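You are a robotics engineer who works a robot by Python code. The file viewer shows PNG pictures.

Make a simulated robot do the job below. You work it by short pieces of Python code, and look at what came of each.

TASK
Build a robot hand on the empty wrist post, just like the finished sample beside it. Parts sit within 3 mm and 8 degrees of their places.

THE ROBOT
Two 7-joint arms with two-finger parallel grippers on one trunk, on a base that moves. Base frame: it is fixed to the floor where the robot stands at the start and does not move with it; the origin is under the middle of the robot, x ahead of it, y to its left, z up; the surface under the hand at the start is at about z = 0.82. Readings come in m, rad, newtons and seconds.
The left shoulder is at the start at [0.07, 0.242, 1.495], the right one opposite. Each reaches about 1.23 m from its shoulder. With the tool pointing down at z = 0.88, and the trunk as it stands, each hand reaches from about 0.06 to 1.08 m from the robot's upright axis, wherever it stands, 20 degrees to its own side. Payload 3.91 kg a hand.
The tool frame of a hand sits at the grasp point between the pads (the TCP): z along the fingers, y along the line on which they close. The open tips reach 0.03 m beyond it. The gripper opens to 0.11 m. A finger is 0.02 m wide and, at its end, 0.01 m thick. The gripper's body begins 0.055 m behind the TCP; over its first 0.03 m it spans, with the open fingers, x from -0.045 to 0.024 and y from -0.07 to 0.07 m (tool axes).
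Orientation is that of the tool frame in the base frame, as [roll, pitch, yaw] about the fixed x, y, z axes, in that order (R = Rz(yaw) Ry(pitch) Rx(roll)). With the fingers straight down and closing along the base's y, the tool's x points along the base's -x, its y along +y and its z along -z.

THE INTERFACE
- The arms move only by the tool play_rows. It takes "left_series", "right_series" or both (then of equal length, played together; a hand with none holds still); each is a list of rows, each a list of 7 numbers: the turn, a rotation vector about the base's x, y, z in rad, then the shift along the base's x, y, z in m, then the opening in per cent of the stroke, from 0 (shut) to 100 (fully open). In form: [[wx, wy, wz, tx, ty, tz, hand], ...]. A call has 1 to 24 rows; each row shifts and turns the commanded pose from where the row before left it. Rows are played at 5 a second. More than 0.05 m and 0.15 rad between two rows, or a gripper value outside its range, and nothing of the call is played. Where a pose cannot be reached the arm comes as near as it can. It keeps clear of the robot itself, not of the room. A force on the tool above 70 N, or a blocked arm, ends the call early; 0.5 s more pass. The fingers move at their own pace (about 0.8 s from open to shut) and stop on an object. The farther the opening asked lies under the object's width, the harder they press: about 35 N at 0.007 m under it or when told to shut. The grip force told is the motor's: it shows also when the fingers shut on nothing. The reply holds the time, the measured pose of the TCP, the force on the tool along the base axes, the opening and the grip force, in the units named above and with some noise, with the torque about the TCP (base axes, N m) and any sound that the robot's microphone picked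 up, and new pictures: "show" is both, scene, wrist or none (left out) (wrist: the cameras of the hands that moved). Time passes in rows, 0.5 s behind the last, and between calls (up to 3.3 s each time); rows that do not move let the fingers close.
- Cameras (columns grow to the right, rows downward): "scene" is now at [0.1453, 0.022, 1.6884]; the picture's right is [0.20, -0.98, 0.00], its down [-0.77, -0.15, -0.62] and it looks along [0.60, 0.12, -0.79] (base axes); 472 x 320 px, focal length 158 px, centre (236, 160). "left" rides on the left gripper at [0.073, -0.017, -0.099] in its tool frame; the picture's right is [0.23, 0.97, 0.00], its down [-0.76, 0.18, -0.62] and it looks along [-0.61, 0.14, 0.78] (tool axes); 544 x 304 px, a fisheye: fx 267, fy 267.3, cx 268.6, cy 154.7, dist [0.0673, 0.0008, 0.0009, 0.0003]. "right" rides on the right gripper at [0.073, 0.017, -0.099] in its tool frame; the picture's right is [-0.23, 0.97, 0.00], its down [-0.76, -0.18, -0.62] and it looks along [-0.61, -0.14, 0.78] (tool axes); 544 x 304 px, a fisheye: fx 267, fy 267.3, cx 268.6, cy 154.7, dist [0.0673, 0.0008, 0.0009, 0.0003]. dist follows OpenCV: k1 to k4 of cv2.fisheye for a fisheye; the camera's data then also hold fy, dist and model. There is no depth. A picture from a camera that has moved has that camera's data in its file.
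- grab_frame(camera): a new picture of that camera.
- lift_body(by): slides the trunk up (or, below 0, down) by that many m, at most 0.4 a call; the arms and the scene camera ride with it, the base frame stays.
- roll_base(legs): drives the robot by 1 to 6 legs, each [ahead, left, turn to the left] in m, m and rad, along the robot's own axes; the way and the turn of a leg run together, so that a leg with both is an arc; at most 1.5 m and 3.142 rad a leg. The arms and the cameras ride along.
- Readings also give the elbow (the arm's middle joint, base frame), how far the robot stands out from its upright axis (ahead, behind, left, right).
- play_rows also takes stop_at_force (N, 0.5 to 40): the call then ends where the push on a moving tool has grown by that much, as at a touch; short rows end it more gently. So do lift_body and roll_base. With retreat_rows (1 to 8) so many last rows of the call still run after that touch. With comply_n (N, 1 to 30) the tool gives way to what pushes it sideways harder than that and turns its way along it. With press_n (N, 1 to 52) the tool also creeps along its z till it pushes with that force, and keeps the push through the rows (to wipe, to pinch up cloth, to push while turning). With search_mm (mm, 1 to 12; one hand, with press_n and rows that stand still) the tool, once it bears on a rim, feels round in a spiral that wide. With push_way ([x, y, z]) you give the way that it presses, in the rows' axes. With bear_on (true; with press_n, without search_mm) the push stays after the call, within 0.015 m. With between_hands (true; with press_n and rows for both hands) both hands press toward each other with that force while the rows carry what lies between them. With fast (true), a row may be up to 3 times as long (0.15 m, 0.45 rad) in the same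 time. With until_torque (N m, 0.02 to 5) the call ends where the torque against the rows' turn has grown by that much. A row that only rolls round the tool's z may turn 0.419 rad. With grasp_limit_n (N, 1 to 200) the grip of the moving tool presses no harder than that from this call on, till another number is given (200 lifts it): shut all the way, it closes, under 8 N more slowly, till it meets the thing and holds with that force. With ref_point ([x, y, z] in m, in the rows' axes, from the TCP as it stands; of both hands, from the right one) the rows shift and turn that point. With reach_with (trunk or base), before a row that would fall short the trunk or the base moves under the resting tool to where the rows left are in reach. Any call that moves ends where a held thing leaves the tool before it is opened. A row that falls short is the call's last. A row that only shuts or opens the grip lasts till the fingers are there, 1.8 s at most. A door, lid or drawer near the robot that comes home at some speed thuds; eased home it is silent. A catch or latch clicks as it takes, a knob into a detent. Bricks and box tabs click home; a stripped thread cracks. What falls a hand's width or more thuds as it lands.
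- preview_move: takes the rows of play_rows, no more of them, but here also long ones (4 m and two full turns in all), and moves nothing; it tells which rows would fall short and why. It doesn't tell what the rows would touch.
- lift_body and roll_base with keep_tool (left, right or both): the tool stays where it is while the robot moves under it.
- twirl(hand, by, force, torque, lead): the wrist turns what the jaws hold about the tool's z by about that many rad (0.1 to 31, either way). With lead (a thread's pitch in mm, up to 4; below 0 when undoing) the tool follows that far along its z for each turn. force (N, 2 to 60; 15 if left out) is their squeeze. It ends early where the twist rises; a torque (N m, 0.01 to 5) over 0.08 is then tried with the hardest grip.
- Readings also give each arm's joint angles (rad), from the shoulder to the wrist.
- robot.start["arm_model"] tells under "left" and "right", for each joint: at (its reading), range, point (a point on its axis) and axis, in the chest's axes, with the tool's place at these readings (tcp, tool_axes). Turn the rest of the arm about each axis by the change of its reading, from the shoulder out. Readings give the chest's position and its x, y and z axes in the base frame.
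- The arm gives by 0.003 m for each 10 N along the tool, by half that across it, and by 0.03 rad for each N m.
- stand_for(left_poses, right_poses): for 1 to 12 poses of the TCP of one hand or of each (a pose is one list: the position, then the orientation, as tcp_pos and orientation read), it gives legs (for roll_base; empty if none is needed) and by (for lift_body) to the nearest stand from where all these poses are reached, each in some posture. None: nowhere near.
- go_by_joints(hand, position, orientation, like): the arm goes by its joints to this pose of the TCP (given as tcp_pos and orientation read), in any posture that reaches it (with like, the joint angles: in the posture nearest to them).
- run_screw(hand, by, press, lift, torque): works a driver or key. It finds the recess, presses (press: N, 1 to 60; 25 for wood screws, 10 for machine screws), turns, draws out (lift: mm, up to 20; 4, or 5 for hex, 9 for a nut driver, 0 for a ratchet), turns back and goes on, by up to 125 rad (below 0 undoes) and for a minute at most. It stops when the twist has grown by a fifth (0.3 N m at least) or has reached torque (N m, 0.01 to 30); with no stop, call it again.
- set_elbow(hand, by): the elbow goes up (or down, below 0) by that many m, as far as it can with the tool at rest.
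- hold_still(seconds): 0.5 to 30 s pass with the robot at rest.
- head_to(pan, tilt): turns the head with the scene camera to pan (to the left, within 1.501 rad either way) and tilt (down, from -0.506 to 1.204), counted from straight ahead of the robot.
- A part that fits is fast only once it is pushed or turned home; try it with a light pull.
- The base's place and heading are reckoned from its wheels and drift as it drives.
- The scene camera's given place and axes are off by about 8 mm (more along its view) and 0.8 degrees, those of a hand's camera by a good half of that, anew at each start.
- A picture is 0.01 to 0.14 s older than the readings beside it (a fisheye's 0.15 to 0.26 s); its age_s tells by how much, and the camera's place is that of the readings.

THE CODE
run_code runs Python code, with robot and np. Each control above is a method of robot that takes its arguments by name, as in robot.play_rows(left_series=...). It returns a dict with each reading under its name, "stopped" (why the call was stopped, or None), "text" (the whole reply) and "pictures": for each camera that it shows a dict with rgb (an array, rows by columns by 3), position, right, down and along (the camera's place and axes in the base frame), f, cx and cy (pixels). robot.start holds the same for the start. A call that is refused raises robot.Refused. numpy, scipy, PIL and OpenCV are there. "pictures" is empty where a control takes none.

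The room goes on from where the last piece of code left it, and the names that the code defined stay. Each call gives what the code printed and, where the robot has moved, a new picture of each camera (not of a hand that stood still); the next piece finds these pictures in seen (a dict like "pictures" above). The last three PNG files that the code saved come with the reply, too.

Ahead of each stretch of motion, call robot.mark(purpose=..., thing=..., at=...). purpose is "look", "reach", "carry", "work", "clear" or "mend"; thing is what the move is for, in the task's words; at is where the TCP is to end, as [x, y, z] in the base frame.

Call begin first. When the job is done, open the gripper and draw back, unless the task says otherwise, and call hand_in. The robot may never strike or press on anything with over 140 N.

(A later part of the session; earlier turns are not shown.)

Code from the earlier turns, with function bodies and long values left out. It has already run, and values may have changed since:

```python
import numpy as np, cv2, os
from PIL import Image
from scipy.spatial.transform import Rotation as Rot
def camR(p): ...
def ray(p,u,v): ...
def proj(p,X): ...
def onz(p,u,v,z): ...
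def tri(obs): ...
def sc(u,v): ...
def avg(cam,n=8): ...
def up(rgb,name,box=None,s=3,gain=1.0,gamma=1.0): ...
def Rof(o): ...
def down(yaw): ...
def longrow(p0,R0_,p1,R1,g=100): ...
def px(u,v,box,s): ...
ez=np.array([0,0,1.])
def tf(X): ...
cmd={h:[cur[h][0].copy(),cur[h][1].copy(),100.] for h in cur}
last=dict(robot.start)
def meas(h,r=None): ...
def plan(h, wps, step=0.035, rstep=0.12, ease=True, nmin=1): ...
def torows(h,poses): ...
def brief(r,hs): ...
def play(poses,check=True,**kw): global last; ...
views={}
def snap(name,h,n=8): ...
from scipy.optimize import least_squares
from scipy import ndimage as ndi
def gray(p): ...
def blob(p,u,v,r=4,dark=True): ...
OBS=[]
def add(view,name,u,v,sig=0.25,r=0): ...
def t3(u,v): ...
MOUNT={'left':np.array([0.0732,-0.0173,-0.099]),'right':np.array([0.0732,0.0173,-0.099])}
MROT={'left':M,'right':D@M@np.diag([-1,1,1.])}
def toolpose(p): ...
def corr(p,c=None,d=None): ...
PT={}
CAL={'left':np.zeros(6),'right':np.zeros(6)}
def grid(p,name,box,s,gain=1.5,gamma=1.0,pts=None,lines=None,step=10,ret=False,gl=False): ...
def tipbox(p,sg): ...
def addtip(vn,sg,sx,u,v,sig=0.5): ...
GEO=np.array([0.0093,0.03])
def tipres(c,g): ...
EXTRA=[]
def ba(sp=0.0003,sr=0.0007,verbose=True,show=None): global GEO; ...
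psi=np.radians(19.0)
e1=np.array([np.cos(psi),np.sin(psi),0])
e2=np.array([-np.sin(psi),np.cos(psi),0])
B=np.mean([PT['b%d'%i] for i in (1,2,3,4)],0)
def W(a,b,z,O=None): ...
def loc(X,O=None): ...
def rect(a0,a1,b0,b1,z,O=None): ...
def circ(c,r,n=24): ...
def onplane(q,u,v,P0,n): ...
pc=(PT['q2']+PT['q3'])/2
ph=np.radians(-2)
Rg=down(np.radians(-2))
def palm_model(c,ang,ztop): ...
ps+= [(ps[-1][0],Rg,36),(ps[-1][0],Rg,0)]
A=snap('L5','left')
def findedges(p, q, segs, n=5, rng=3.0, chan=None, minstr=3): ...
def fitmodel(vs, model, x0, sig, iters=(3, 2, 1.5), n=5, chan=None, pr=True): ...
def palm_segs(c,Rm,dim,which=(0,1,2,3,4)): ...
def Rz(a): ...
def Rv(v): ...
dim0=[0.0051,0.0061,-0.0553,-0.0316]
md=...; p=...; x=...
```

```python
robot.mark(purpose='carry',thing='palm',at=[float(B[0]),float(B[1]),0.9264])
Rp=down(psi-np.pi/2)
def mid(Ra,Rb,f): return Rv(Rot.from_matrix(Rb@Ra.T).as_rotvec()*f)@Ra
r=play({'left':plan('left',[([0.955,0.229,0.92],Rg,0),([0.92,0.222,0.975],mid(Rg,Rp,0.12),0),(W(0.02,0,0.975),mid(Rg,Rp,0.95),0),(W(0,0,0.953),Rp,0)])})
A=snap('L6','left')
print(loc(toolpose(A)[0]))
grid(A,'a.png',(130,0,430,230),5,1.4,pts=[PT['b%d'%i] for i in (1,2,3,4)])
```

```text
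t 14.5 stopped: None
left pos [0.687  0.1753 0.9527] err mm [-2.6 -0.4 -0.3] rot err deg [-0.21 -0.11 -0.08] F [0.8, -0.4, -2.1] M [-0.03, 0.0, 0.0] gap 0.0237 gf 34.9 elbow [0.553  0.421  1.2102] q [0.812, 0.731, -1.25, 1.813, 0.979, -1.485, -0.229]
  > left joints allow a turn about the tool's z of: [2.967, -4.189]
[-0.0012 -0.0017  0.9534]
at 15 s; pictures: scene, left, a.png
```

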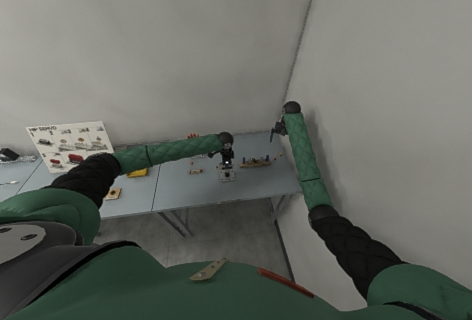

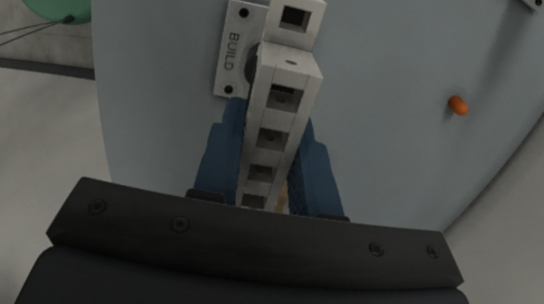

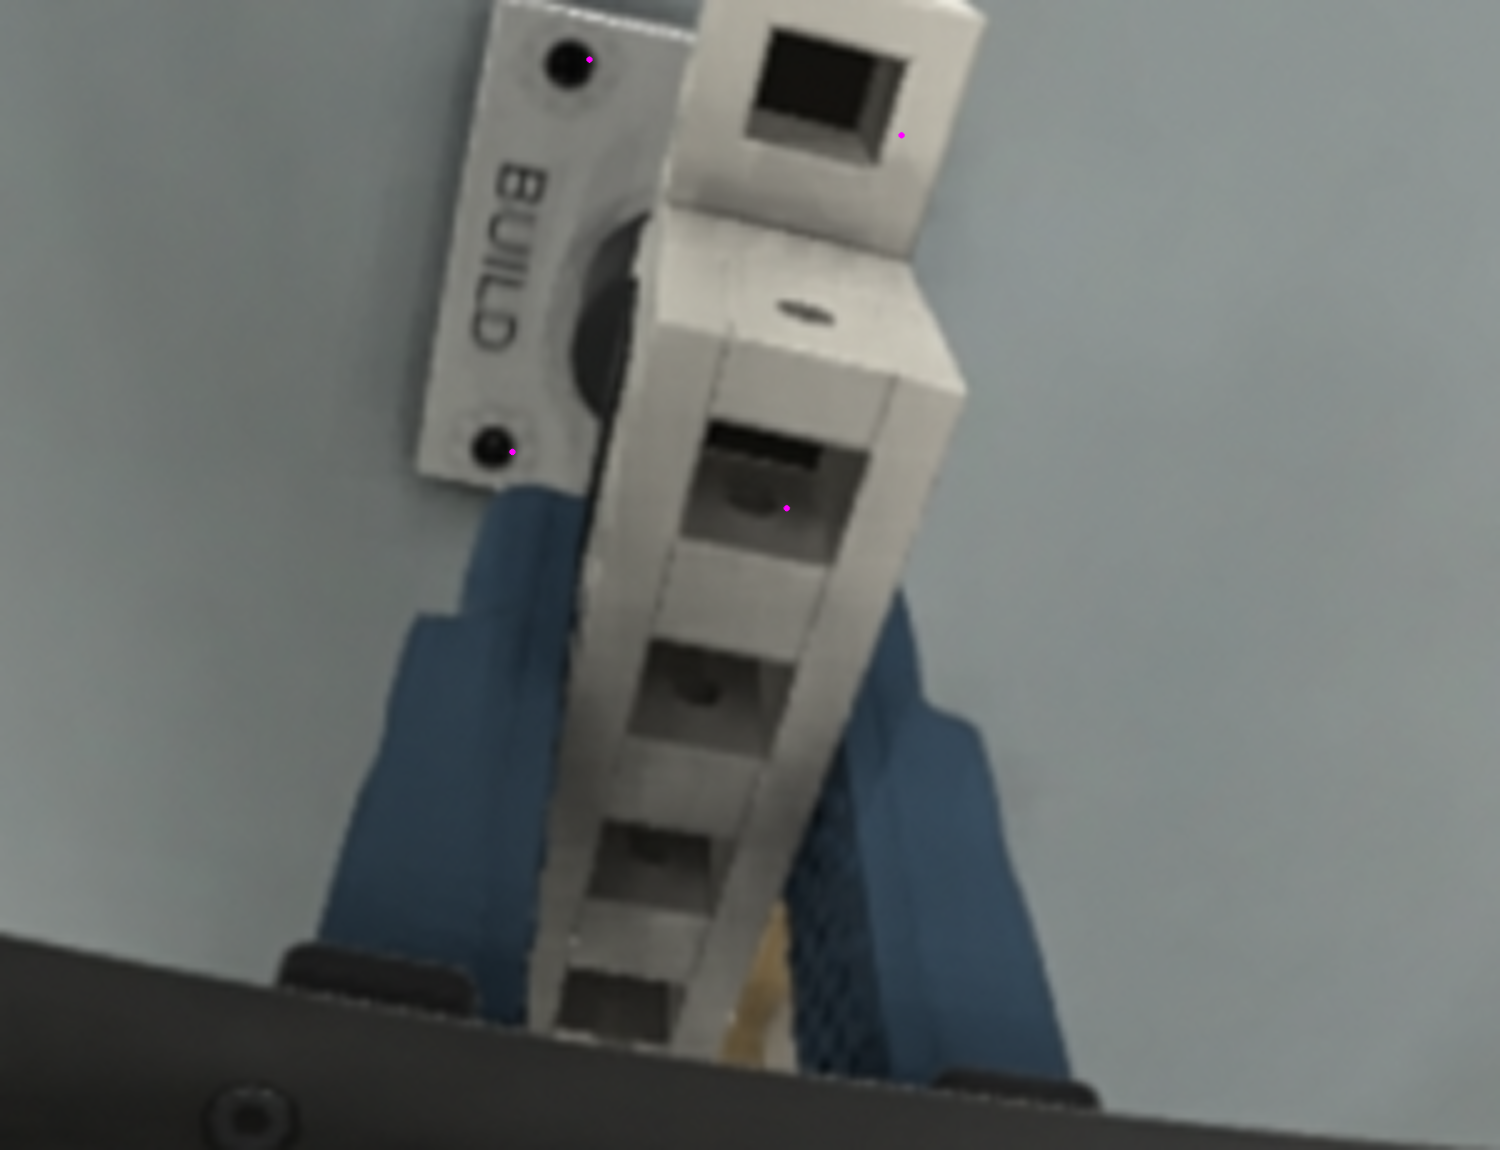

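```python
A2=snap('L6b','left'); print(A2['position']-A['position'],np.abs(A2['rgb']-A['rgb']).max())
add('L6b','b2',*px(569,63,(130,0),5),r=7); add('L6b','b1',*px(493,447,(130,0),5),r=7)
add('L4','s3',482,36,r=6); add('L5','s3',521,51.5,r=6); add('L6b','s1',539,2,r=0,sig=1.0)
OBS[:]=[o for o in OBS if not(o[0]=='L6b' and o[1]=='s1')]
q=corr(views['L4']); c=np.array([0.9562,0.2283,0.8897]); Rm=Rv(np.radians([0.0432,-0.0265,-0.4602]))@Rz(ph)
for n,x in (('q1',-.03),('q2',-.01),('q3',.01)): add('L4',n,*proj(q,c+Rm@[x,0,0])[0],sig=0.2)
add('L4','qt',*proj(q,c+Rm@[-0.0549,0,-0.0317])[0],sig=0.3)
ba(sp=0.0006,sr=0.0012)
B=np.mean([PT['b%d'%i] for i in (1,2,3,4)],0); print(B)
q=corr(views['L6b']); print(loc(q['T']),np.degrees(Rot.from_matrix(q['RT']@Rp.T).as_rotvec()))
```

```text
[0. 0. 0.] 3.5
cost 33.0 n 54 geo [0.0095 0.0299] tipres 1.1
left [-0.    0.34  1.13 -2.16  6.57 -8.2 ] +- [0.44 0.37 0.76 1.88 2.51 2.16]
right [ 5.09  1.14 -0.25 -6.37 -5.18 -1.69] +- [0.72 0.58 0.87 3.   4.58 2.33]
L0 [-0.19  0.2   0.53 -0.2   0.13 -0.2 ] {}
L1 [-0.24  0.29 -0.74  0.84  0.25 -1.07] {}
L2 [ 0.25 -1.53 -0.02 -0.19 -0.35 -0.26] {}
L3 [-0.85  0.44 -0.62 -0.63 -0.    0.84] {}
L4 [-0.73 -0.71  0.44  0.27  0.53  0.56] {}
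L5 [ 0.27 -0.26 -0.33 -0.29 -0.17 -0.1 ] {}
L6b [ 1.87  1.08  0.46  0.25 -0.54  0.23] {'b1': [0.21, 0.5]}
R0 [ 0.18 -0.11 -0.09 -0.18 -0.13 -0.21] {}
R1 [ 0.05  0.22  0.29  0.53 -0.14  0.05] {'qc1': [0.22, 0.53]}
b1 [0.6757 0.1328 0.8253] [0.5 0.7 1. ]
b2 [0.6525 0.2006 0.8253] [0.5 0.6 1. ]
b3 [0.7251 0.1498 0.8253] [0.6 0.7 1. ]
b4 [0.7016 0.2178 0.8253] [0.5 0.6 1. ]
cr [0.6774 0.3922 0.8222] [0.9 1.2 1.7]
p1 [0.8648 0.1759 0.888 ] [0.8 1.  1.3]
p2 [0.8848 0.175  0.888 ] [0.8 1.  1.3]
p3 [0.905  0.1745 0.888 ] [0.9 1.  1.3]
p4 [0.9249 0.174  0.8879] [0.9 1.  1.3]
pt [0.8394 0.1762 0.8565] [0.9 1.  1.5]
q1 [0.926  0.2291 0.888 ] [0.7 0.5 1.3]
q2 [0.9463 0.2283 0.8879] [0.8 0.5 1.3]
q3 [0.9666 0.2275 0.8879] [0.9 0.6 1.3]
qc1 [0.9135 0.2172 0.8884] [1.2 0.9 1.8]
qc2 [0.9142 0.2404 0.8886] [1.3 1.1 1.9]
qh [0.9142 0.2298 0.8792] [1.  0.8 1.6]
qt [0.9005 0.2302 0.8561] [0.6 0.5 1.4]
rk1 [0.7894 0.1003 0.8371] [1.6 1.9 2.8]
s1 [0.8218 0.3846 0.8253] [0.7 0.7 1. ]
s2 [0.7981 0.4528 0.8254] [0.8 0.8 1. ]
s3 [0.8711 0.4016 0.8252] [0.7 0.8 1. ]
[0.6887 0.1752 0.8253]
[ 0.0019 -0.0012  0.9538] [-0.2005 -0.0833 -0.1125]
at 15 s; pictures: none, as the robot has not moved
```

```python
def hold(s=0.5,hs=('left',),pr=True):
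    global last
    last=robot.hold_still(seconds=s)
    if pr: brief(last,hs)
    return last
for i in range(3):
    hold(0.5)
    A3=snap('L6c%d'%i,'left'); print(loc(toolpose(A3)[0]),A3['age_s'],blob(A3,243.4,12.2,7),blob(A3,228,89,7))
print(loc(toolpose(A2)[0]),blob(A2,243.4,12.2,7),blob(A2,228,89,7))
```

```text
t 15.0 stopped: None
left pos [0.6873 0.1754 0.9531] err mm [-2.3 -0.3  0.1] rot err deg [-0.21 -0.11 -0.08] F [0.8, -0.4, -1.7] M [-0.01, -0.02, -0.01] gap 0.0237 gf 35.0 elbow [0.553  0.421  1.2102] q [0.812, 0.731, -1.25, 1.813, 0.981, -1.487, -0.227]
[-0.     -0.0015  0.9538] 0.235 (np.float64(245.45910268737532), np.float64(14.120519102549896)) (np.float64(230.67566693730254), np.float64(92.85861967681178))
t 15.5 stopped: None
left pos [0.6873 0.1754 0.9531] err mm [-2.3 -0.3  0.1] rot err deg [-0.21 -0.11  0.03] F [0.3, -0.1, -1.4] M [-0.01, -0.02, -0.01] gap 0.0237 gf 35.6 elbow [0.553  0.421  1.2102] q [0.812, 0.731, -1.25, 1.813, 0.981, -1.487, -0.227]
[ 0.0001 -0.0016  0.9538] 0.21 (np.float64(245.36394977712334), np.float64(13.980049045228064)) (np.float64(230.58235850160938), np.float64(92.71385768122744))
t 16.0 stopped: None
left pos [0.6873 0.1754 0.9531] err mm [-2.3 -0.3  0.1] rot err deg [-0.21 -0.11  0.03] F [0.9, -0.7, -1.7] M [0.02, -0.02, -0.04] gap 0.0237 gf 35.5 elbow [0.553  0.421  1.2102] q [0.812, 0.731, -1.25, 1.813, 0.981, -1.487, -0.227]
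[ 0.0001 -0.0016  0.9538] 0.217 (np.float64(245.36277919753334), np.float64(13.974974882659147)) (np.float64(230.6039750442213), np.float64(92.53730333417352))
[-0.0002 -0.0016  0.9534] (np.float64(243.45798824996743), np.float64(12.442686940726393)) (np.float64(228.18492589675446), np.float64(89.1664003508219))
at 16 s; pictures: scene
```

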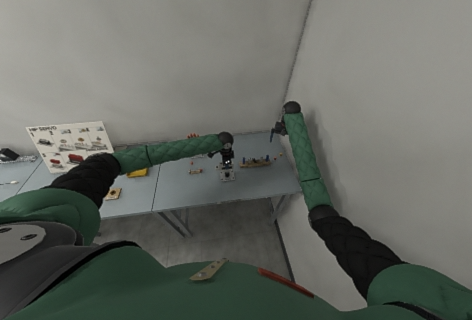

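```python
import inspect
for k in ('L1','L2','L3','L4','L6b'): views[k]['sp']=0.0018
OBS[:]=[o for o in OBS if o[0]!='L6b']
add('L6c2','b2',245.4,14,r=7); add('L6c2','b1',230.6,92.5,r=7)
def ba(verbose=True,show=None,vshow=None):
    global GEO
    names=sorted({o[1] for o in OBS}); names=[n for n in names if sum(o[1]==n for o in OBS)>=2]
    ob=[o for o in OBS if o[1] in names]; vs=sorted({o[0] for o in ob})
    X0=[PT[n] if n in PT else tri([(corr(views[o[0]]),o[2],o[3]) for o in ob if o[1]==n])[0] for n in names]
    x0=np.concatenate([CAL['left'],CAL['right'],np.ravel([views[v].get('d',np.zeros(6)) for v in vs]),np.ravel(X0),GEO])
    byv={v:[o for o in ob if o[0]==v] for v in vs}; nv=len(vs)
    sp=np.array([views[v].get('sp',0.0006) for v in vs])[:,None]; sr=np.where(sp>0.001,0.002,0.001)
    def f(x,det=False):
        c={'left':x[:6],'right':x[6:12]}; d=x[12:12+6*nv].reshape(-1,6); X=dict(zip(names,x[12+6*nv:-2].reshape(-1,3)))
        res=[x[:3]/0.003,x[3:6]/0.006,x[6:9]/0.003,x[9:12]/0.006,(d[:,:3]/sp).ravel(),(d[:,3:]/sr).ravel(),(x[-2:]-[0.0095,0.03])/[0.0007,0.0007]]; out={}
        for i,v in enumerate(vs):
            q=corr(views[v],c[views[v]['hand']],d[i]); o=byv[v]
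            e=proj(q,[X[k[1]] for k in o])-np.array([k[2:4] for k in o])
            if det: out[v]={k[1]:np.round(ee,2).tolist() for k,ee in zip(o,e)}
            res.append((e/np.array([k[4] for k in o])[:,None]).ravel())
        res.append(tipres(c,x[-2:]))
        for ex in EXTRA: res.append(np.ravel(ex(X)))
        return out if det else np.concatenate(res)
    s=least_squares(f,x0,x_scale=0.001,loss='soft_l1',f_scale=2,max_nfev=15)
    x=s.x; CAL['left']=x[:6].copy(); CAL['right']=x[6:12].copy(); GEO=x[-2:].copy()
    cov=np.linalg.inv(s.jac.T@s.jac); sd=np.sqrt(np.diag(cov))
    for i,v in enumerate(vs): views[v]['d']=x[12+6*i:18+6*i].copy()
    for n,X in zip(names,x[12+6*nv:-2].reshape(-1,3)): PT[n]=X.copy()
    print('cost',round(s.cost,1),'n',len(ob),'geo',GEO,'tipres',np.round(np.abs(tipres(CAL,GEO)).max(),1))
    for k,h in enumerate(('left','right')): print(h,np.round(x[6*k:6*k+6]*1000,2),'+-',np.round(sd[6*k:6*k+6]*1000,2))
    if verbose:
        det=f(x,True)
        for v in vs: print(v,np.round(views[v]['d']*1000,2),{k:e for k,e in det[v].items() if np.hypot(*e)>0.5})
        for i,n in enumerate(names):
            if show is None or n.startswith(show): print(n,PT[n],np.round(sd[12+6*nv+3*i:][:3]*1000,1))
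EXTRA.append(lambda X:[(np.linalg.norm(X[a]-X[b])-d)/0.0002 for a,b,d in (('b1','b2',.072),('b3','b4',.072),('b1','b3',.052),('b2','b4',.052),('s1','s2',.072),('s1','s3',.052),('p1','p4',.06),('q1','q3',.04))])
ba(show=('b','s','q'))
B=np.mean([PT['b%d'%i] for i in (1,2,3,4)],0); Sm=(PT['s2']+PT['s3'])/2; print(B)
p=views['L6c2']; q=corr(p); print(loc(q['T']),np.degrees(Rot.from_matrix(q['RT']@Rp.T).as_rotvec()))
md=lambda x,i: palm_segs(q['T']+[0,0,0.0046]+x[:3],Rv(x[3:6])@Rz(psi-np.pi/2),x[6:],(0,1,2,4))
x=fitmodel([(p,q)],md,[0]*6+[0.0052,0.0063,-0.055,-0.032],np.array([.003]*3+[0.003,0.003,0.02]+[.0005,.0005,.0003,.0003]))
c=q['T']+[0,0,0.0046]+x[:3]; print('palm top',loc(c),np.degrees(x[3:6]),'bottom',loc(c+Rv(x[3:6])@[0,0,-0.0735]),'in tool',q['RT'].T@(c-q['T']))
```

```text
cost 17.2 n 54 geo [0.0094 0.0299] tipres 1.0
left [ 0.31  1.09  1.34  2.15  3.67 -5.85] +- [0.45 0.38 0.76 1.82 2.62 2.29]
right [ 5.2   0.58 -0.37 -9.75 -5.75 -2.77] +- [0.74 0.58 0.87 3.05 4.72 2.34]
L0 [-0.   -0.23  0.15 -0.31  0.04 -0.06] {}
L1 [ 0.1  -0.16 -0.88  0.35 -0.22 -0.79] {}
L2 [ 0.54 -2.47  1.21  0.31 -0.5   0.46] {}
L3 [-1.08  0.34  0.31 -0.66 -0.46  1.15] {}
L4 [-1.61 -1.8   1.5   1.    0.65 -0.32] {}
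L5 [-0.19 -0.09 -0.1  -0.06  0.01  0.11] {}
L6c2 [ 0.13  0.59 -0.61  0.27 -0.06 -0.24] {}
R0 [ 0.36 -0.11  0.03 -0.03 -0.19 -0.3 ] {}
R1 [-0.08  0.29  0.25  0.36 -0.01  0.18] {'qc1': [0.23, 0.55]}
b1 [0.6767 0.1313 0.8266] [0.5 0.6 1. ]
b2 [0.6531 0.1995 0.8266] [0.5 0.6 1. ]
b3 [0.7258 0.1483 0.8266] [0.5 0.6 1. ]
b4 [0.7023 0.2164 0.8266] [0.5 0.6 1. ]
q1 [0.9247 0.2279 0.8907] [0.7 0.8 1.3]
q2 [0.9447 0.227  0.8906] [0.8 0.8 1.3]
q3 [0.9647 0.2261 0.8907] [0.8 0.9 1.3]
qc1 [0.9123 0.2162 0.8909] [1.2 1.1 1.8]
qc2 [0.9128 0.239  0.8913] [1.3 1.2 1.9]
qh [0.9129 0.2285 0.882 ] [1.  1.  1.6]
qt [0.8996 0.2289 0.8587] [0.7 0.8 1.4]
s1 [0.8222 0.3825 0.8266] [0.7 0.7 1. ]
s2 [0.7987 0.4505 0.8266] [0.8 0.7 1. ]
s3 [0.8713 0.3994 0.8266] [0.7 0.8 1. ]
[0.6895 0.1739 0.8266]
[0.0002 0.0005 0.9532] [-0.2095 -0.0539 -0.0491]
n [80] rms px 0.17 sd [0.09 0.13 0.21 2.6  2.49 1.49 0.03 0.03 0.17 0.41]
palm top [0.0005 0.0007 0.9576] [0.0192 0.0994 0.1303] bottom [0.0004 0.0007 0.8841] in tool [ 0.0001  0.0003 -0.0044]
at 16 s; pictures: none, as the robot has not moved
```

```python
def still(ps,n=2): return ps+[ps[-1]]*n
p0=cmd['left'][0]-0.0004*e1-0.0007*e2
ps=plan('left',[(p0-0.003*ez,Rp,0),(p0-0.030*ez,Rp,0)],step=0.004,ease=False)
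r=play({'left':ps},stop_at_force=8)
print(loc(meas('left')[0]))
```

```text
t 17.9 stopped: None
left pos [0.6889 0.1731 0.9262] err mm [-0.6 -1.8  3.2] rot err deg [-0.14  0.05  0.03] F [-1.3, 2.3, 4.2] M [0.07, 0.06, -0.03] gap 0.0237 gf 35.0 elbow [0.5507 0.4126 1.2031] q [0.801, 0.717, -1.274, 1.773, 0.963, -1.449, -0.234]
  > left joints allow a turn about the tool's z of: [2.967, -4.189]
[-0.0008 -0.0006  0.9262]
at 18 s; pictures: scene, left
```

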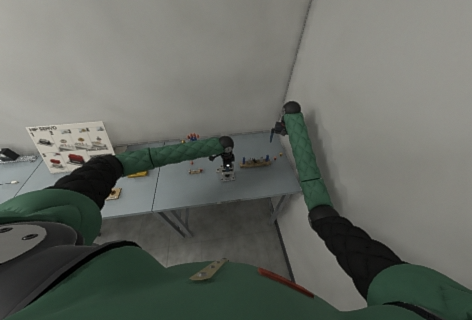

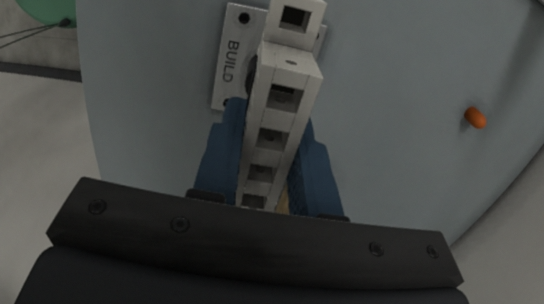

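```python
robot.mark(purpose='work',thing='palm',at=[float(B[0]),float(B[1]),0.926])
p0=cmd['left'][0].copy()
r=play({'left':still(plan('left',[(p0-0.005*ez,Rp,0)],step=0.002,ease=False),2)},stop_at_force=22)
print(loc(meas('left')[0]))
A=snap('L7','left'); print(loc(toolpose(A)[0]))
```

```text
t 19.1 stopped: None
left pos [0.689  0.1731 0.9262] err mm [-0.5 -1.8  8.2] rot err deg [-0.14  0.05  0.03] F [-4.7, 2.8, 13.8] M [0.02, 0.16, -0.01] gap 0.0237 gf 35.2 elbow [0.5532 0.4116 1.2052] q [0.801, 0.716, -1.274, 1.768, 0.965, -1.447, -0.237]
  > left joints allow a turn about the tool's z of: [2.967, -4.189]
[-0.0007 -0.0006  0.9262]
[-0.001  -0.0006  0.9259]
at 19 s; pictures: scene
```

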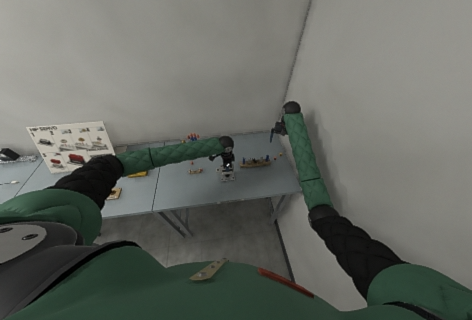

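```python
cL1,cL2,cL0,cL3=[corr(views[k]) for k in ('L1','L2','L0','L3')]
for n,a,b,c in [('padBR',(435,525),(232,518),(289,800)),('padTR',(553,638),(240,632),(274,855)),('padBL',(772,493),(660,488),(557,777)),('head',(462,815),(97,775),(178,942))]:
    X,e=tri([(cL3,*px(*a,(440,60),8)),(cL1,*px(*b,(265,125),10)),(cL0,*px(*c,(160,0),7))]); print(n,loc(X,Sm),e)
pc=(PT['q2']+PT['q3'])/2; cR1=corr(views['R1']); cR0=corr(views['R0'])
ph=np.radians(-2.4); pa=np.array([np.cos(ph),np.sin(ph),0]); pn=np.array([-np.sin(ph),np.cos(ph),0])
for a in [(343,465),(445,530),(335,910),(240,837)]:
    X=onplane(cR1,*px(*a,(470,20),10),pc-0.012*pn,pn); print(a,(X-pc)@pa,X[2]-pc[2])
pc0=(PT['p2']+PT['p3'])/2
for a in [(274,274),(389,324),(303,775),(201,712)]:
    X=onplane(cR0,*px(*a,(455,0),10),pc0-0.012*pn,pn); print(a,(X-pc0)@pa,X[2]-pc0[2])
p=views['L7']; print(blob(p,244,18,7))
grid(p,'a.png',(190,0,350,130),8,1.4,pts=[PT['b%d'%i] for i in (1,2,3,4)])
```

```text
padBR [-0.0127 -0.0336  0.8854] [0.4, 0.6, 0.6]
padTR [-0.0119 -0.0329  0.9081] [0.1, 0.1, 0.1]
padBL [-0.0126  0.0295  0.8859] [0.2, 0.2, 0.2]
head [-0.0013 -0.0544  0.9234] [0.1, 0.3, 0.2]
(343, 465) -0.029648299591065103 -0.04622231425711332
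(445, 530) -0.029401495479545056 -0.023310762750103797
(335, 910) 0.033796418533792665 -0.023457704049371753
(240, 837) 0.03468219577666291 -0.047677796548711515
(274, 274) -0.029387152517183 -0.04697297401966127
(389, 324) -0.029443487400839755 -0.023362292334823787
(303, 775) 0.03344887393474683 -0.023258633807305418
(201, 712) 0.03436117360076378 -0.046950880471165024
(np.float64(243.39246671542963), np.float64(18.466242440639974))
at 19 s; pictures: a.png
```

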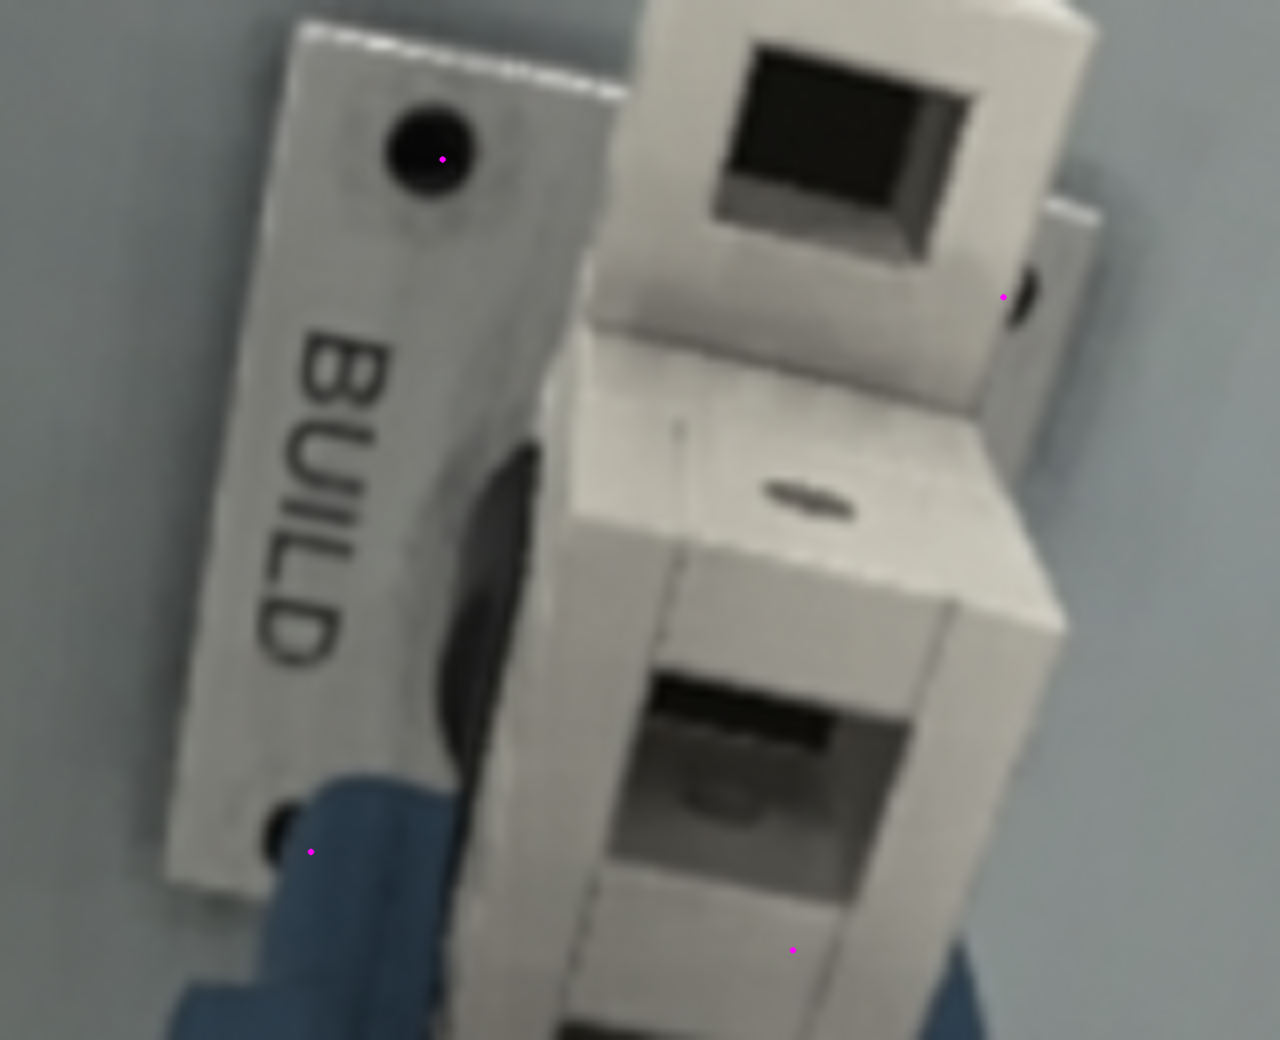

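```python
a=grid(views['L3'],None,(0,0,220,80),7,1.5); b=grid(views['R0'],None,(270,0,490,80),7,1.4)
Image.fromarray(np.vstack([a,b])).save('a.png')
grid(views['L2'],'b.png',(10,120,130,205),10,1.6)
AM=robot.start['arm_model']
def chest(r=None):
    r=r or last
    return np.array(r['chest position']),np.array(r['chest axes']).T
def fk(h,q,full=False):
    m=AM[h]; R=np.eye(3); t=np.zeros(3); pts=[]; axs=[]
    for i in range(7):
        ax=R@np.array(m['axis'][i]); ax/=np.linalg.norm(ax); pt=R@np.array(m['point'][i])+t; pts.append(pt); axs.append(ax)
        Q=Rv(ax*(q[i]-m['at'][i])); R=Q@R; t=Q@(t-pt)+pt
    cp,cR=chest()
    p=cR@(R@np.array(m['tcp'])+t)+cp; RT=Rot.from_matrix(cR@R@np.array(m['tool_axes']).T).as_matrix()
    pts=[cR@x+cp for x in pts]; axs=[cR@x for x in axs]
    return (p,RT,pts,axs) if full else (p,RT)
def simik(h,q,poses):
    q=np.array(q,float); out=[]; rg=np.array(AM[h]['range'])
    for p,R,_ in poses:
        for it in range(30):
            pp,RR,pts,axs=fk(h,q,True)
            e=np.concatenate([p-pp,Rot.from_matrix(R@RR.T).as_rotvec()])
            J=np.array([np.concatenate([np.cross(a,pp-x),a]) for a,x in zip(axs,pts)]).T
            dq=J.T@np.linalg.solve(J@J.T+1e-5*np.eye(6),e*0.5)
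            q=np.clip(q+dq,rg[:,0],rg[:,1])
        out.append((q.copy(),fk(h,q,True)[2]))
    return out
print(fk('left',last['left_joint angles'])[0],meas('left')[0],fk('right',last['right_joint angles'])[0],meas('right')[0])
# check the elbow prediction on a move already made
ps=[(np.array([0.6769,0.4643,1.1602])+(np.array([0.665,0.185,0.975])-[0.6769,0.4643,1.1602])*f,down(0),0) for f in np.linspace(0,1,12)]
o=simik('left',robot.start['left_joint angles'],ps); print(o[-1][0],tf(o[-1][1][3]),'was [0.668 0.728 -1.054 1.894 0.911 -1.616 0.972] [0.5147 0.4382 1.1733]')
def aim(yaw,pitch): return Rz(yaw)@Rv([0,-pitch,0])@down(0)
Ro=aim(psi+np.radians(55),np.radians(57))
camo=W(-0.235,-0.125,0.975); To=camo-Ro@MOUNT['right']; print(To,loc(To),Ro[:,2])
psR=plan('right',[([0.64,-0.07,1.05],mid(down(0),Ro,0.6),30),(To,Ro,0)])
for q,pts in simik('right',last['right_joint angles'],psR): print(np.round(q,2),tf(pts[3]),tf(pts[5]))
print(robot.preview_move(right_series=torows('right',psR))['text'])
fake=dict(views['R0']); C=Ro@MROT['right']; fake['position']=camo; fake['right'],fake['down'],fake['along']=C.T
print(proj(fake,[W(0,0,0.83),W(0,0,0.931),W(0,0,1.02),W(0,0.07,0.96),W(0,-0.042,0.922),W(0,-0.14,0.922)]))
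```

```text
[0.6793 0.1707 0.9344] [0.689  0.1731 0.9262] [ 0.8338 -0.1253  1.0673] [ 0.8433 -0.1221  1.0581]
[ 0.6754  0.7219 -1.0597  1.8525  0.9254 -1.5943  0.9487] [0.5175 0.4286 1.1757] was [0.668 0.728 -1.054 1.894 0.911 -1.616 0.972] [0.5147 0.4382 1.1733]
[0.5585 0.0925 0.9825] [-0.1503 -0.0343  0.9825] [ 0.2312  0.8062 -0.5446]
[ 0.59  0.11 -0.36  1.5   0.32 -1.99  0.36] [ 0.2802 -0.4021  1.0664] [ 0.7465 -0.3867  1.2476]
[ 0.54  0.12 -0.36  1.57  0.34 -1.96  0.32] [ 0.2597 -0.4029  1.0533] [ 0.721  -0.3805  1.2463]
[ 0.49  0.14 -0.36  1.66  0.37 -1.92  0.27] [ 0.234  -0.4038  1.0386] [ 0.6895 -0.3734  1.2439]
[ 0.44  0.16 -0.36  1.74  0.4  -1.87  0.22] [ 0.2081 -0.4047  1.0257] [ 0.6587 -0.3673  1.2405]
[ 0.39  0.17 -0.36  1.81  0.44 -1.82  0.17] [ 0.182  -0.4056  1.0145] [ 0.6286 -0.3619  1.2363]
[ 0.34  0.19 -0.36  1.87  0.47 -1.77  0.11] [ 0.1556 -0.4065  1.0048] [ 0.5993 -0.3573  1.2312]
[ 0.29  0.21 -0.36  1.93  0.51 -1.71  0.05] [ 0.129  -0.4074  0.9966] [ 0.571  -0.3533  1.2252]
[ 0.24  0.23 -0.36  1.99  0.55 -1.66 -0.01] [ 0.1024 -0.4086  0.99  ] [ 0.5438 -0.3498  1.2186]
[ 0.19  0.25 -0.36  2.03  0.59 -1.59 -0.08] [ 0.0757 -0.4099  0.985 ] [ 0.5178 -0.3467  1.2112]
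[ 0.15  0.26 -0.36  2.07  0.63 -1.53 -0.16] [ 0.0509 -0.4102  0.9813] [ 0.495  -0.3419  1.202 ]
[ 0.12  0.25 -0.39  2.07  0.65 -1.45 -0.23] [ 0.0382 -0.4009  0.9771] [ 0.4872 -0.3231  1.1841]
[ 0.1   0.25 -0.42  2.07  0.67 -1.38 -0.31] [ 0.0269 -0.3925  0.9738] [ 0.4807 -0.3045  1.1658]
[ 0.08  0.24 -0.45  2.05  0.7  -1.3  -0.39] [ 0.0174 -0.385   0.9712] [ 0.4754 -0.2858  1.1471]
[ 0.06  0.24 -0.49  2.04  0.73 -1.23 -0.48] [ 0.01   -0.3785  0.9692] [ 0.4713 -0.267   1.1281]
[ 0.05  0.23 -0.52  2.01  0.77 -1.16 -0.58] [ 0.0049 -0.3729  0.9676] [ 0.4685 -0.2481  1.109 ]
[ 0.04  0.23 -0.56  1.99  0.81 -1.11 -0.66] [ 0.0026 -0.369   0.9667] [ 0.4672 -0.2327  1.0937]
[ 0.04  0.23 -0.57  1.98  0.83 -1.08 -0.71] [ 0.002  -0.3671  0.9663] [ 0.4668 -0.2249  1.086 ]
every row is in reach
[[155.6542  11.8969]
 [169.288  106.0415]
 [187.7575 195.2247]
 [229.2298 126.4113]
 [126.6301 100.4537]
 [  9.7872 114.6223]]
at 19 s; pictures: scene, a.png, b.png
```

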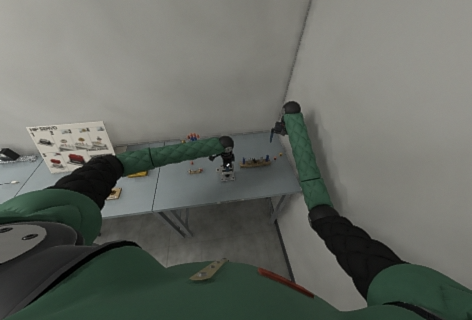

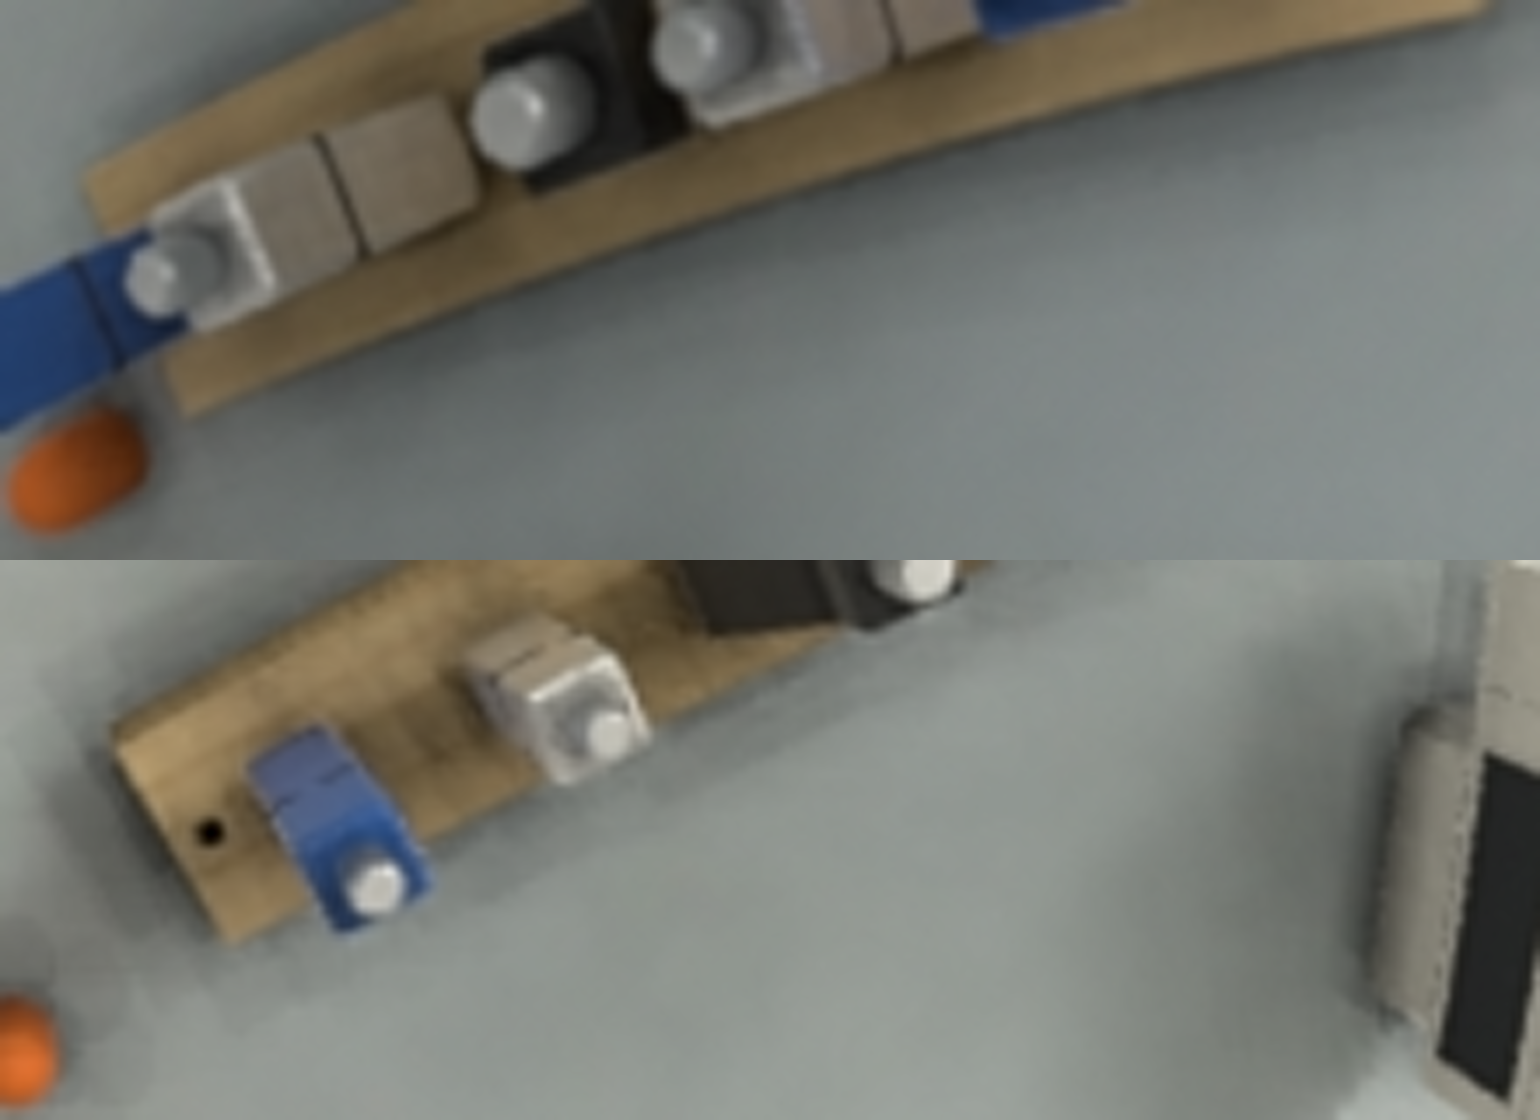

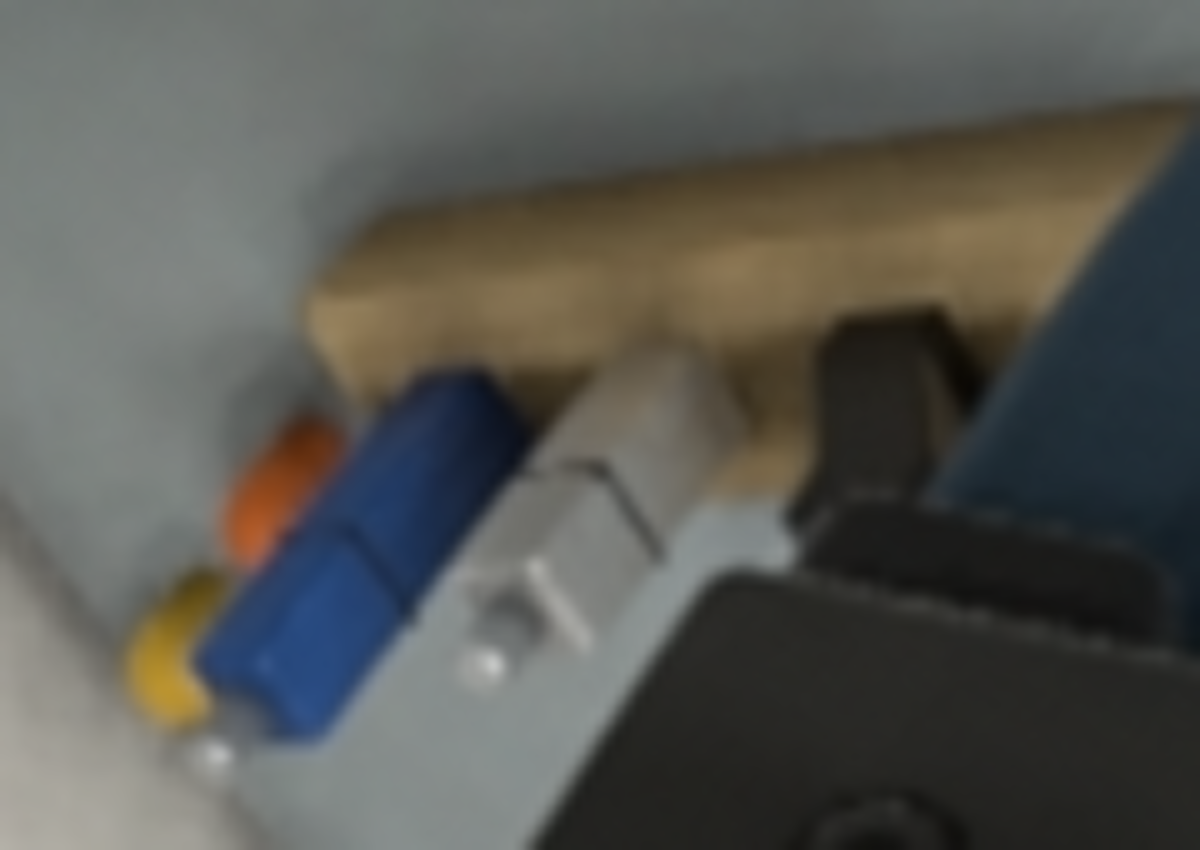

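```python
for n,a in dict(fG2=(158,280),fT=(515,118),fG1=(690,45)).items(): add('L3',n,*px(*a,(0,0),7),sig=0.6)
for n,a in dict(fB2=(378,325),fG2=(607,178),fT=(922,15)).items(): add('R0',n,*px(*a,(270,0),7),sig=0.4)
for n,a in dict(fB2=(212,758),fG2=(484,662)).items(): add('L2',n,*px(*a,(10,120),10),sig=0.6)
for n,a in dict(fB2=(65,663),fG2=(258,587),fT=(490,524),fG1=(592,517),fB1=(742,540)).items(): add('L1',n,*px(*a,(0,70),10),sig=0.5)
for n,a in dict(fB1=(200,425),fG1=(147,432),fT=(103,447)).items(): add('L0',n,*px(*a,(0,0),6),sig=0.8)
ba(show=('f','rk'))
B=np.mean([PT['b%d'%i] for i in (1,2,3,4)],0)
for n in ('rk1','fB1','fG1','fT','fG2','fB2'): print(n,loc(PT[n]))
print('rk2',loc(onz(corr(views['R0']),*blob(views['R0'],299.5,38.5,3),PT['rk1'][2])))
for via,f in (([0.70,-0.01,1.05],0.5),([0.72,0.0,1.05],0.4),([0.66,0.0,1.04],0.6)):
    psR=plan('right',[(via,mid(down(0),Ro,f),30),(To,Ro,0)])
    o=simik('right',last['right_joint angles'],psR); print(via,np.round([tf(p[3])[1] for q,p in o],3))
    print('  dist to post',np.round([np.hypot(*loc(p[0])[:2]) for p in psR],2))
```

```text
cost 26.7 n 70 geo [0.0094 0.0299] tipres 1.0
left [ 0.49  1.25  1.36  2.56  2.72 -4.3 ] +- [0.42 0.36 0.76 1.79 2.38 1.86]
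right [ 5.45  0.65 -0.21 -8.9  -7.68 -3.59] +- [0.74 0.57 0.86 2.9  4.69 2.3 ]
L0 [-0.01 -0.13  0.27 -0.49 -0.    0.04] {'fB1': [-1.15, 0.78], 'fG1': [-1.3, 1.06], 'fT': [-0.83, 1.0]}
L1 [ 0.17 -0.47 -1.25  1.56 -0.08 -0.86] {}
L2 [ 0.35 -2.46  1.09  0.65 -0.44 -0.15] {'fB2': [-0.22, -0.72]}
L3 [-1.35  0.03  0.51 -0.92 -0.49  0.77] {}
L4 [-1.72 -2.35  1.67  1.07  0.59 -0.48] {}
L5 [-0.21 -0.21 -0.23 -0.14 -0.02  0.15] {}
L6c2 [ 0.01  0.62 -0.65  0.29 -0.02 -0.25] {}
R0 [ 0.53  0.    0.06 -0.08 -0.21 -0.13] {}
R1 [-0.02  0.27  0.27  0.38 -0.04  0.11] {'qc1': [0.23, 0.55]}
fB1 [0.7933 0.0849 0.9069] [4.4 4.9 5.8]
fB2 [ 0.8446 -0.0675  0.9069] [0.9 0.7 1.6]
fG1 [0.8071 0.0446 0.891 ] [0.9 1.4 2.1]
fG2 [ 0.8331 -0.0302  0.8922] [0.7 0.6 1.4]
fT [0.8159 0.0205 0.8876] [0.7 0.7 1.3]
rk1 [0.7886 0.0996 0.8404] [1.5 1.8 2.7]
rk1 [ 0.0697 -0.1025  0.8404]
fB1 [ 0.0694 -0.1179  0.9069]
fG1 [ 0.0693 -0.1605  0.891 ]
fT [ 0.0698 -0.1862  0.8876]
fG2 [ 0.0696 -0.2398  0.8922]
fB2 [ 0.0682 -0.2788  0.9069]
rk2 [ 0.0687 -0.2968  0.8404]
[0.7, -0.01, 1.05] [-0.4   -0.397 -0.393 -0.39  -0.387 -0.384 -0.381 -0.379 -0.377 -0.376 -0.376 -0.377 -0.379 -0.382 -0.385 -0.386]
  dist to post [0.32 0.31 0.28 0.26 0.24 0.22 0.2  0.18 0.17 0.16 0.15 0.14 0.14 0.15 0.15 0.15]
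[0.72, 0.0, 1.05] [-0.399 -0.393 -0.387 -0.38  -0.374 -0.369 -0.366 -0.367 -0.368 -0.371 -0.374 -0.377 -0.382 -0.388 -0.393 -0.396]
  dist to post [0.32 0.3  0.27 0.24 0.22 0.19 0.17 0.16 0.15 0.14 0.14 0.14 0.14 0.14 0.15 0.15]
[0.66, 0.0, 1.04] [-0.4   -0.398 -0.395 -0.392 -0.389 -0.387 -0.385 -0.383 -0.382 -0.381 -0.379 -0.379 -0.38  -0.382 -0.384 -0.385]
  dist to post [0.33 0.31 0.29 0.27 0.25 0.23 0.21 0.19 0.18 0.17 0.16 0.15 0.15 0.15 0.15 0.15]
at 19 s; pictures: none, as the robot has not moved
```

```python
psR=plan('right',[([0.635,-0.025,1.04],mid(down(0),Ro,0.6),30),(To,Ro,0)],step=0.04,rstep=0.125)
o=simik('right',last['right_joint angles'],psR); print(len(psR),np.round([tf(p[3])[1] for q,p in o],3))
pl=cmd['left'][0].copy(); up0=np.array([pl[0],pl[1],0.927])
psL=[(up0,Rp,0),(up0,Rp,40),(up0,Rp,40)]
sv=cmd['left']; cmd['left']=[up0,Rp,40]
psL+=plan('left',[(up0+0.05*ez,Rp,40)],step=0.012,ease=True)
cmd['left']=list(psL[-1]); psL+=plan('left',[(W(0.069,-0.135,0.962),Rp,40)],step=0.026); cmd['left']=sv
print(len(psL))
for a,b in zip(psL,psR+[psR[-1]]*10): print(np.round(loc(a[0]),3),np.round(loc(b[0]),3),round(np.linalg.norm(a[0]-b[0]),3))
```

```text
16 [-0.401 -0.399 -0.398 -0.396 -0.395 -0.393 -0.392 -0.392 -0.392 -0.39  -0.386 -0.384 -0.382 -0.382 -0.382 -0.382]
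17
[0.001 0.001 0.927] [ 0.043 -0.323  1.057] 0.351
[0.001 0.001 0.927] [ 0.027 -0.308  1.056] 0.336
[0.001 0.001 0.927] [ 0.008 -0.29   1.053] 0.317
[0.001 0.001 0.932] [-0.011 -0.271  1.051] 0.297
[0.001 0.001 0.942] [-0.03  -0.253  1.049] 0.277
[0.001 0.001 0.952] [-0.05  -0.234  1.047] 0.258
[0.001 0.001 0.962] [-0.069 -0.216  1.045] 0.242
[0.001 0.001 0.972] [-0.088 -0.197  1.043] 0.228
[0.001 0.001 0.977] [-0.107 -0.179  1.041] 0.219
[ 0.005 -0.008  0.976] [-0.119 -0.157  1.034] 0.203
[ 0.013 -0.025  0.974] [-0.125 -0.134  1.024] 0.183
[ 0.024 -0.046  0.972] [-0.131 -0.11   1.014] 0.173
[ 0.035 -0.067  0.97 ] [-0.137 -0.086  1.004] 0.176
[ 0.045 -0.088  0.967] [-0.143 -0.063  0.994] 0.192
[ 0.056 -0.11   0.965] [-0.148 -0.044  0.986] 0.215
[ 0.065 -0.127  0.963] [-0.15  -0.034  0.982] 0.235
[ 0.069 -0.135  0.962] [-0.15  -0.034  0.982] 0.242
at 19 s; pictures: none, as the robot has not moved
```

```python
robot.mark(purpose='clear',thing='palm',at=[float(x) for x in psL[8][0]])
r=play({'left':psL[:9],'right':psR[:9]})
if r and not r['stopped']:
    robot.mark(purpose='reach',thing='grey finger',at=[float(x) for x in W(0.069,-0.159,0.88)])
    r=play({'left':still(psL[9:]),'right':psR[9:]})
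A=snap('L8','left'); Rr=snap('R2','right')
grid(A,'a.png',(130,0,430,230),5,1.4,pts=[PT[n] for n in ('fB1','fG1','fT','fG2','fB2','rk1')])
grid(Rr,'b.png',(0,0,330,230),4.5,1.3,pts=[PT['b%d'%i] for i in (1,2,3,4)])
```

```text
t 22.0 stopped: None
left pos [0.6886 0.1732 0.9787] err mm [-0.9 -1.7  1.7] rot err deg [-0.1   0.12 -0.2 ] F [-0.2, 1.0, 0.0] M [-0.02, -0.03, 0.01] gap 0.0437 gf 0.0 elbow [0.562  0.4193 1.2224] q [0.836, 0.737, -1.243, 1.834, 1.009, -1.515, -0.218]
right pos [ 0.6441 -0.0323  1.0448] err mm [-1.8 -2.3  3.9] rot err deg [ 0.15 -0.13 -0.02] F [0.5, 0.5, 1.3] M [0.0, 0.0, -0.02] gap 0.0364 gf 0.1 elbow [ 0.071  -0.3957  0.9789] q [0.171, 0.232, -0.421, 2.072, 0.559, -1.553, -0.065]
  > left joints allow a turn about the tool's z of: [2.967, -3.84]
  > right joints allow a turn about the tool's z of: [1.047, -4.887]
t 24.1 stopped: None
left pos [0.7956 0.0668 0.9632] err mm [-2.9 -1.8  1.2] rot err deg [-0.13 -0.14 -0.02] F [-0.4, 0.4, 0.2] M [0.01, -0.04, -0.01] gap 0.0437 gf 0.0 elbow [0.5961 0.2759 1.2047] q [0.93, 0.471, -1.264, 1.506, 1.002, -1.515, -0.278]
right pos [0.557  0.0897 0.985 ] err mm [-1.5 -2.8  2.5] rot err deg [ 0.16  0.3  -0.12] F [0.5, 0.3, -0.1] M [0.02, 0.04, 0.01] gap 0.0001 gf 26.9 elbow [-0.0019 -0.379   0.9656] q [0.04, 0.258, -0.59, 2.016, 0.833, -1.066, -0.67]
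  > left joints allow a turn about the tool's z of: [2.793, -4.014]
  > right joints allow a turn about the tool's z of: [1.396, -5.236]
at 24 s; pictures: scene, right, left, a.png, b.png
```

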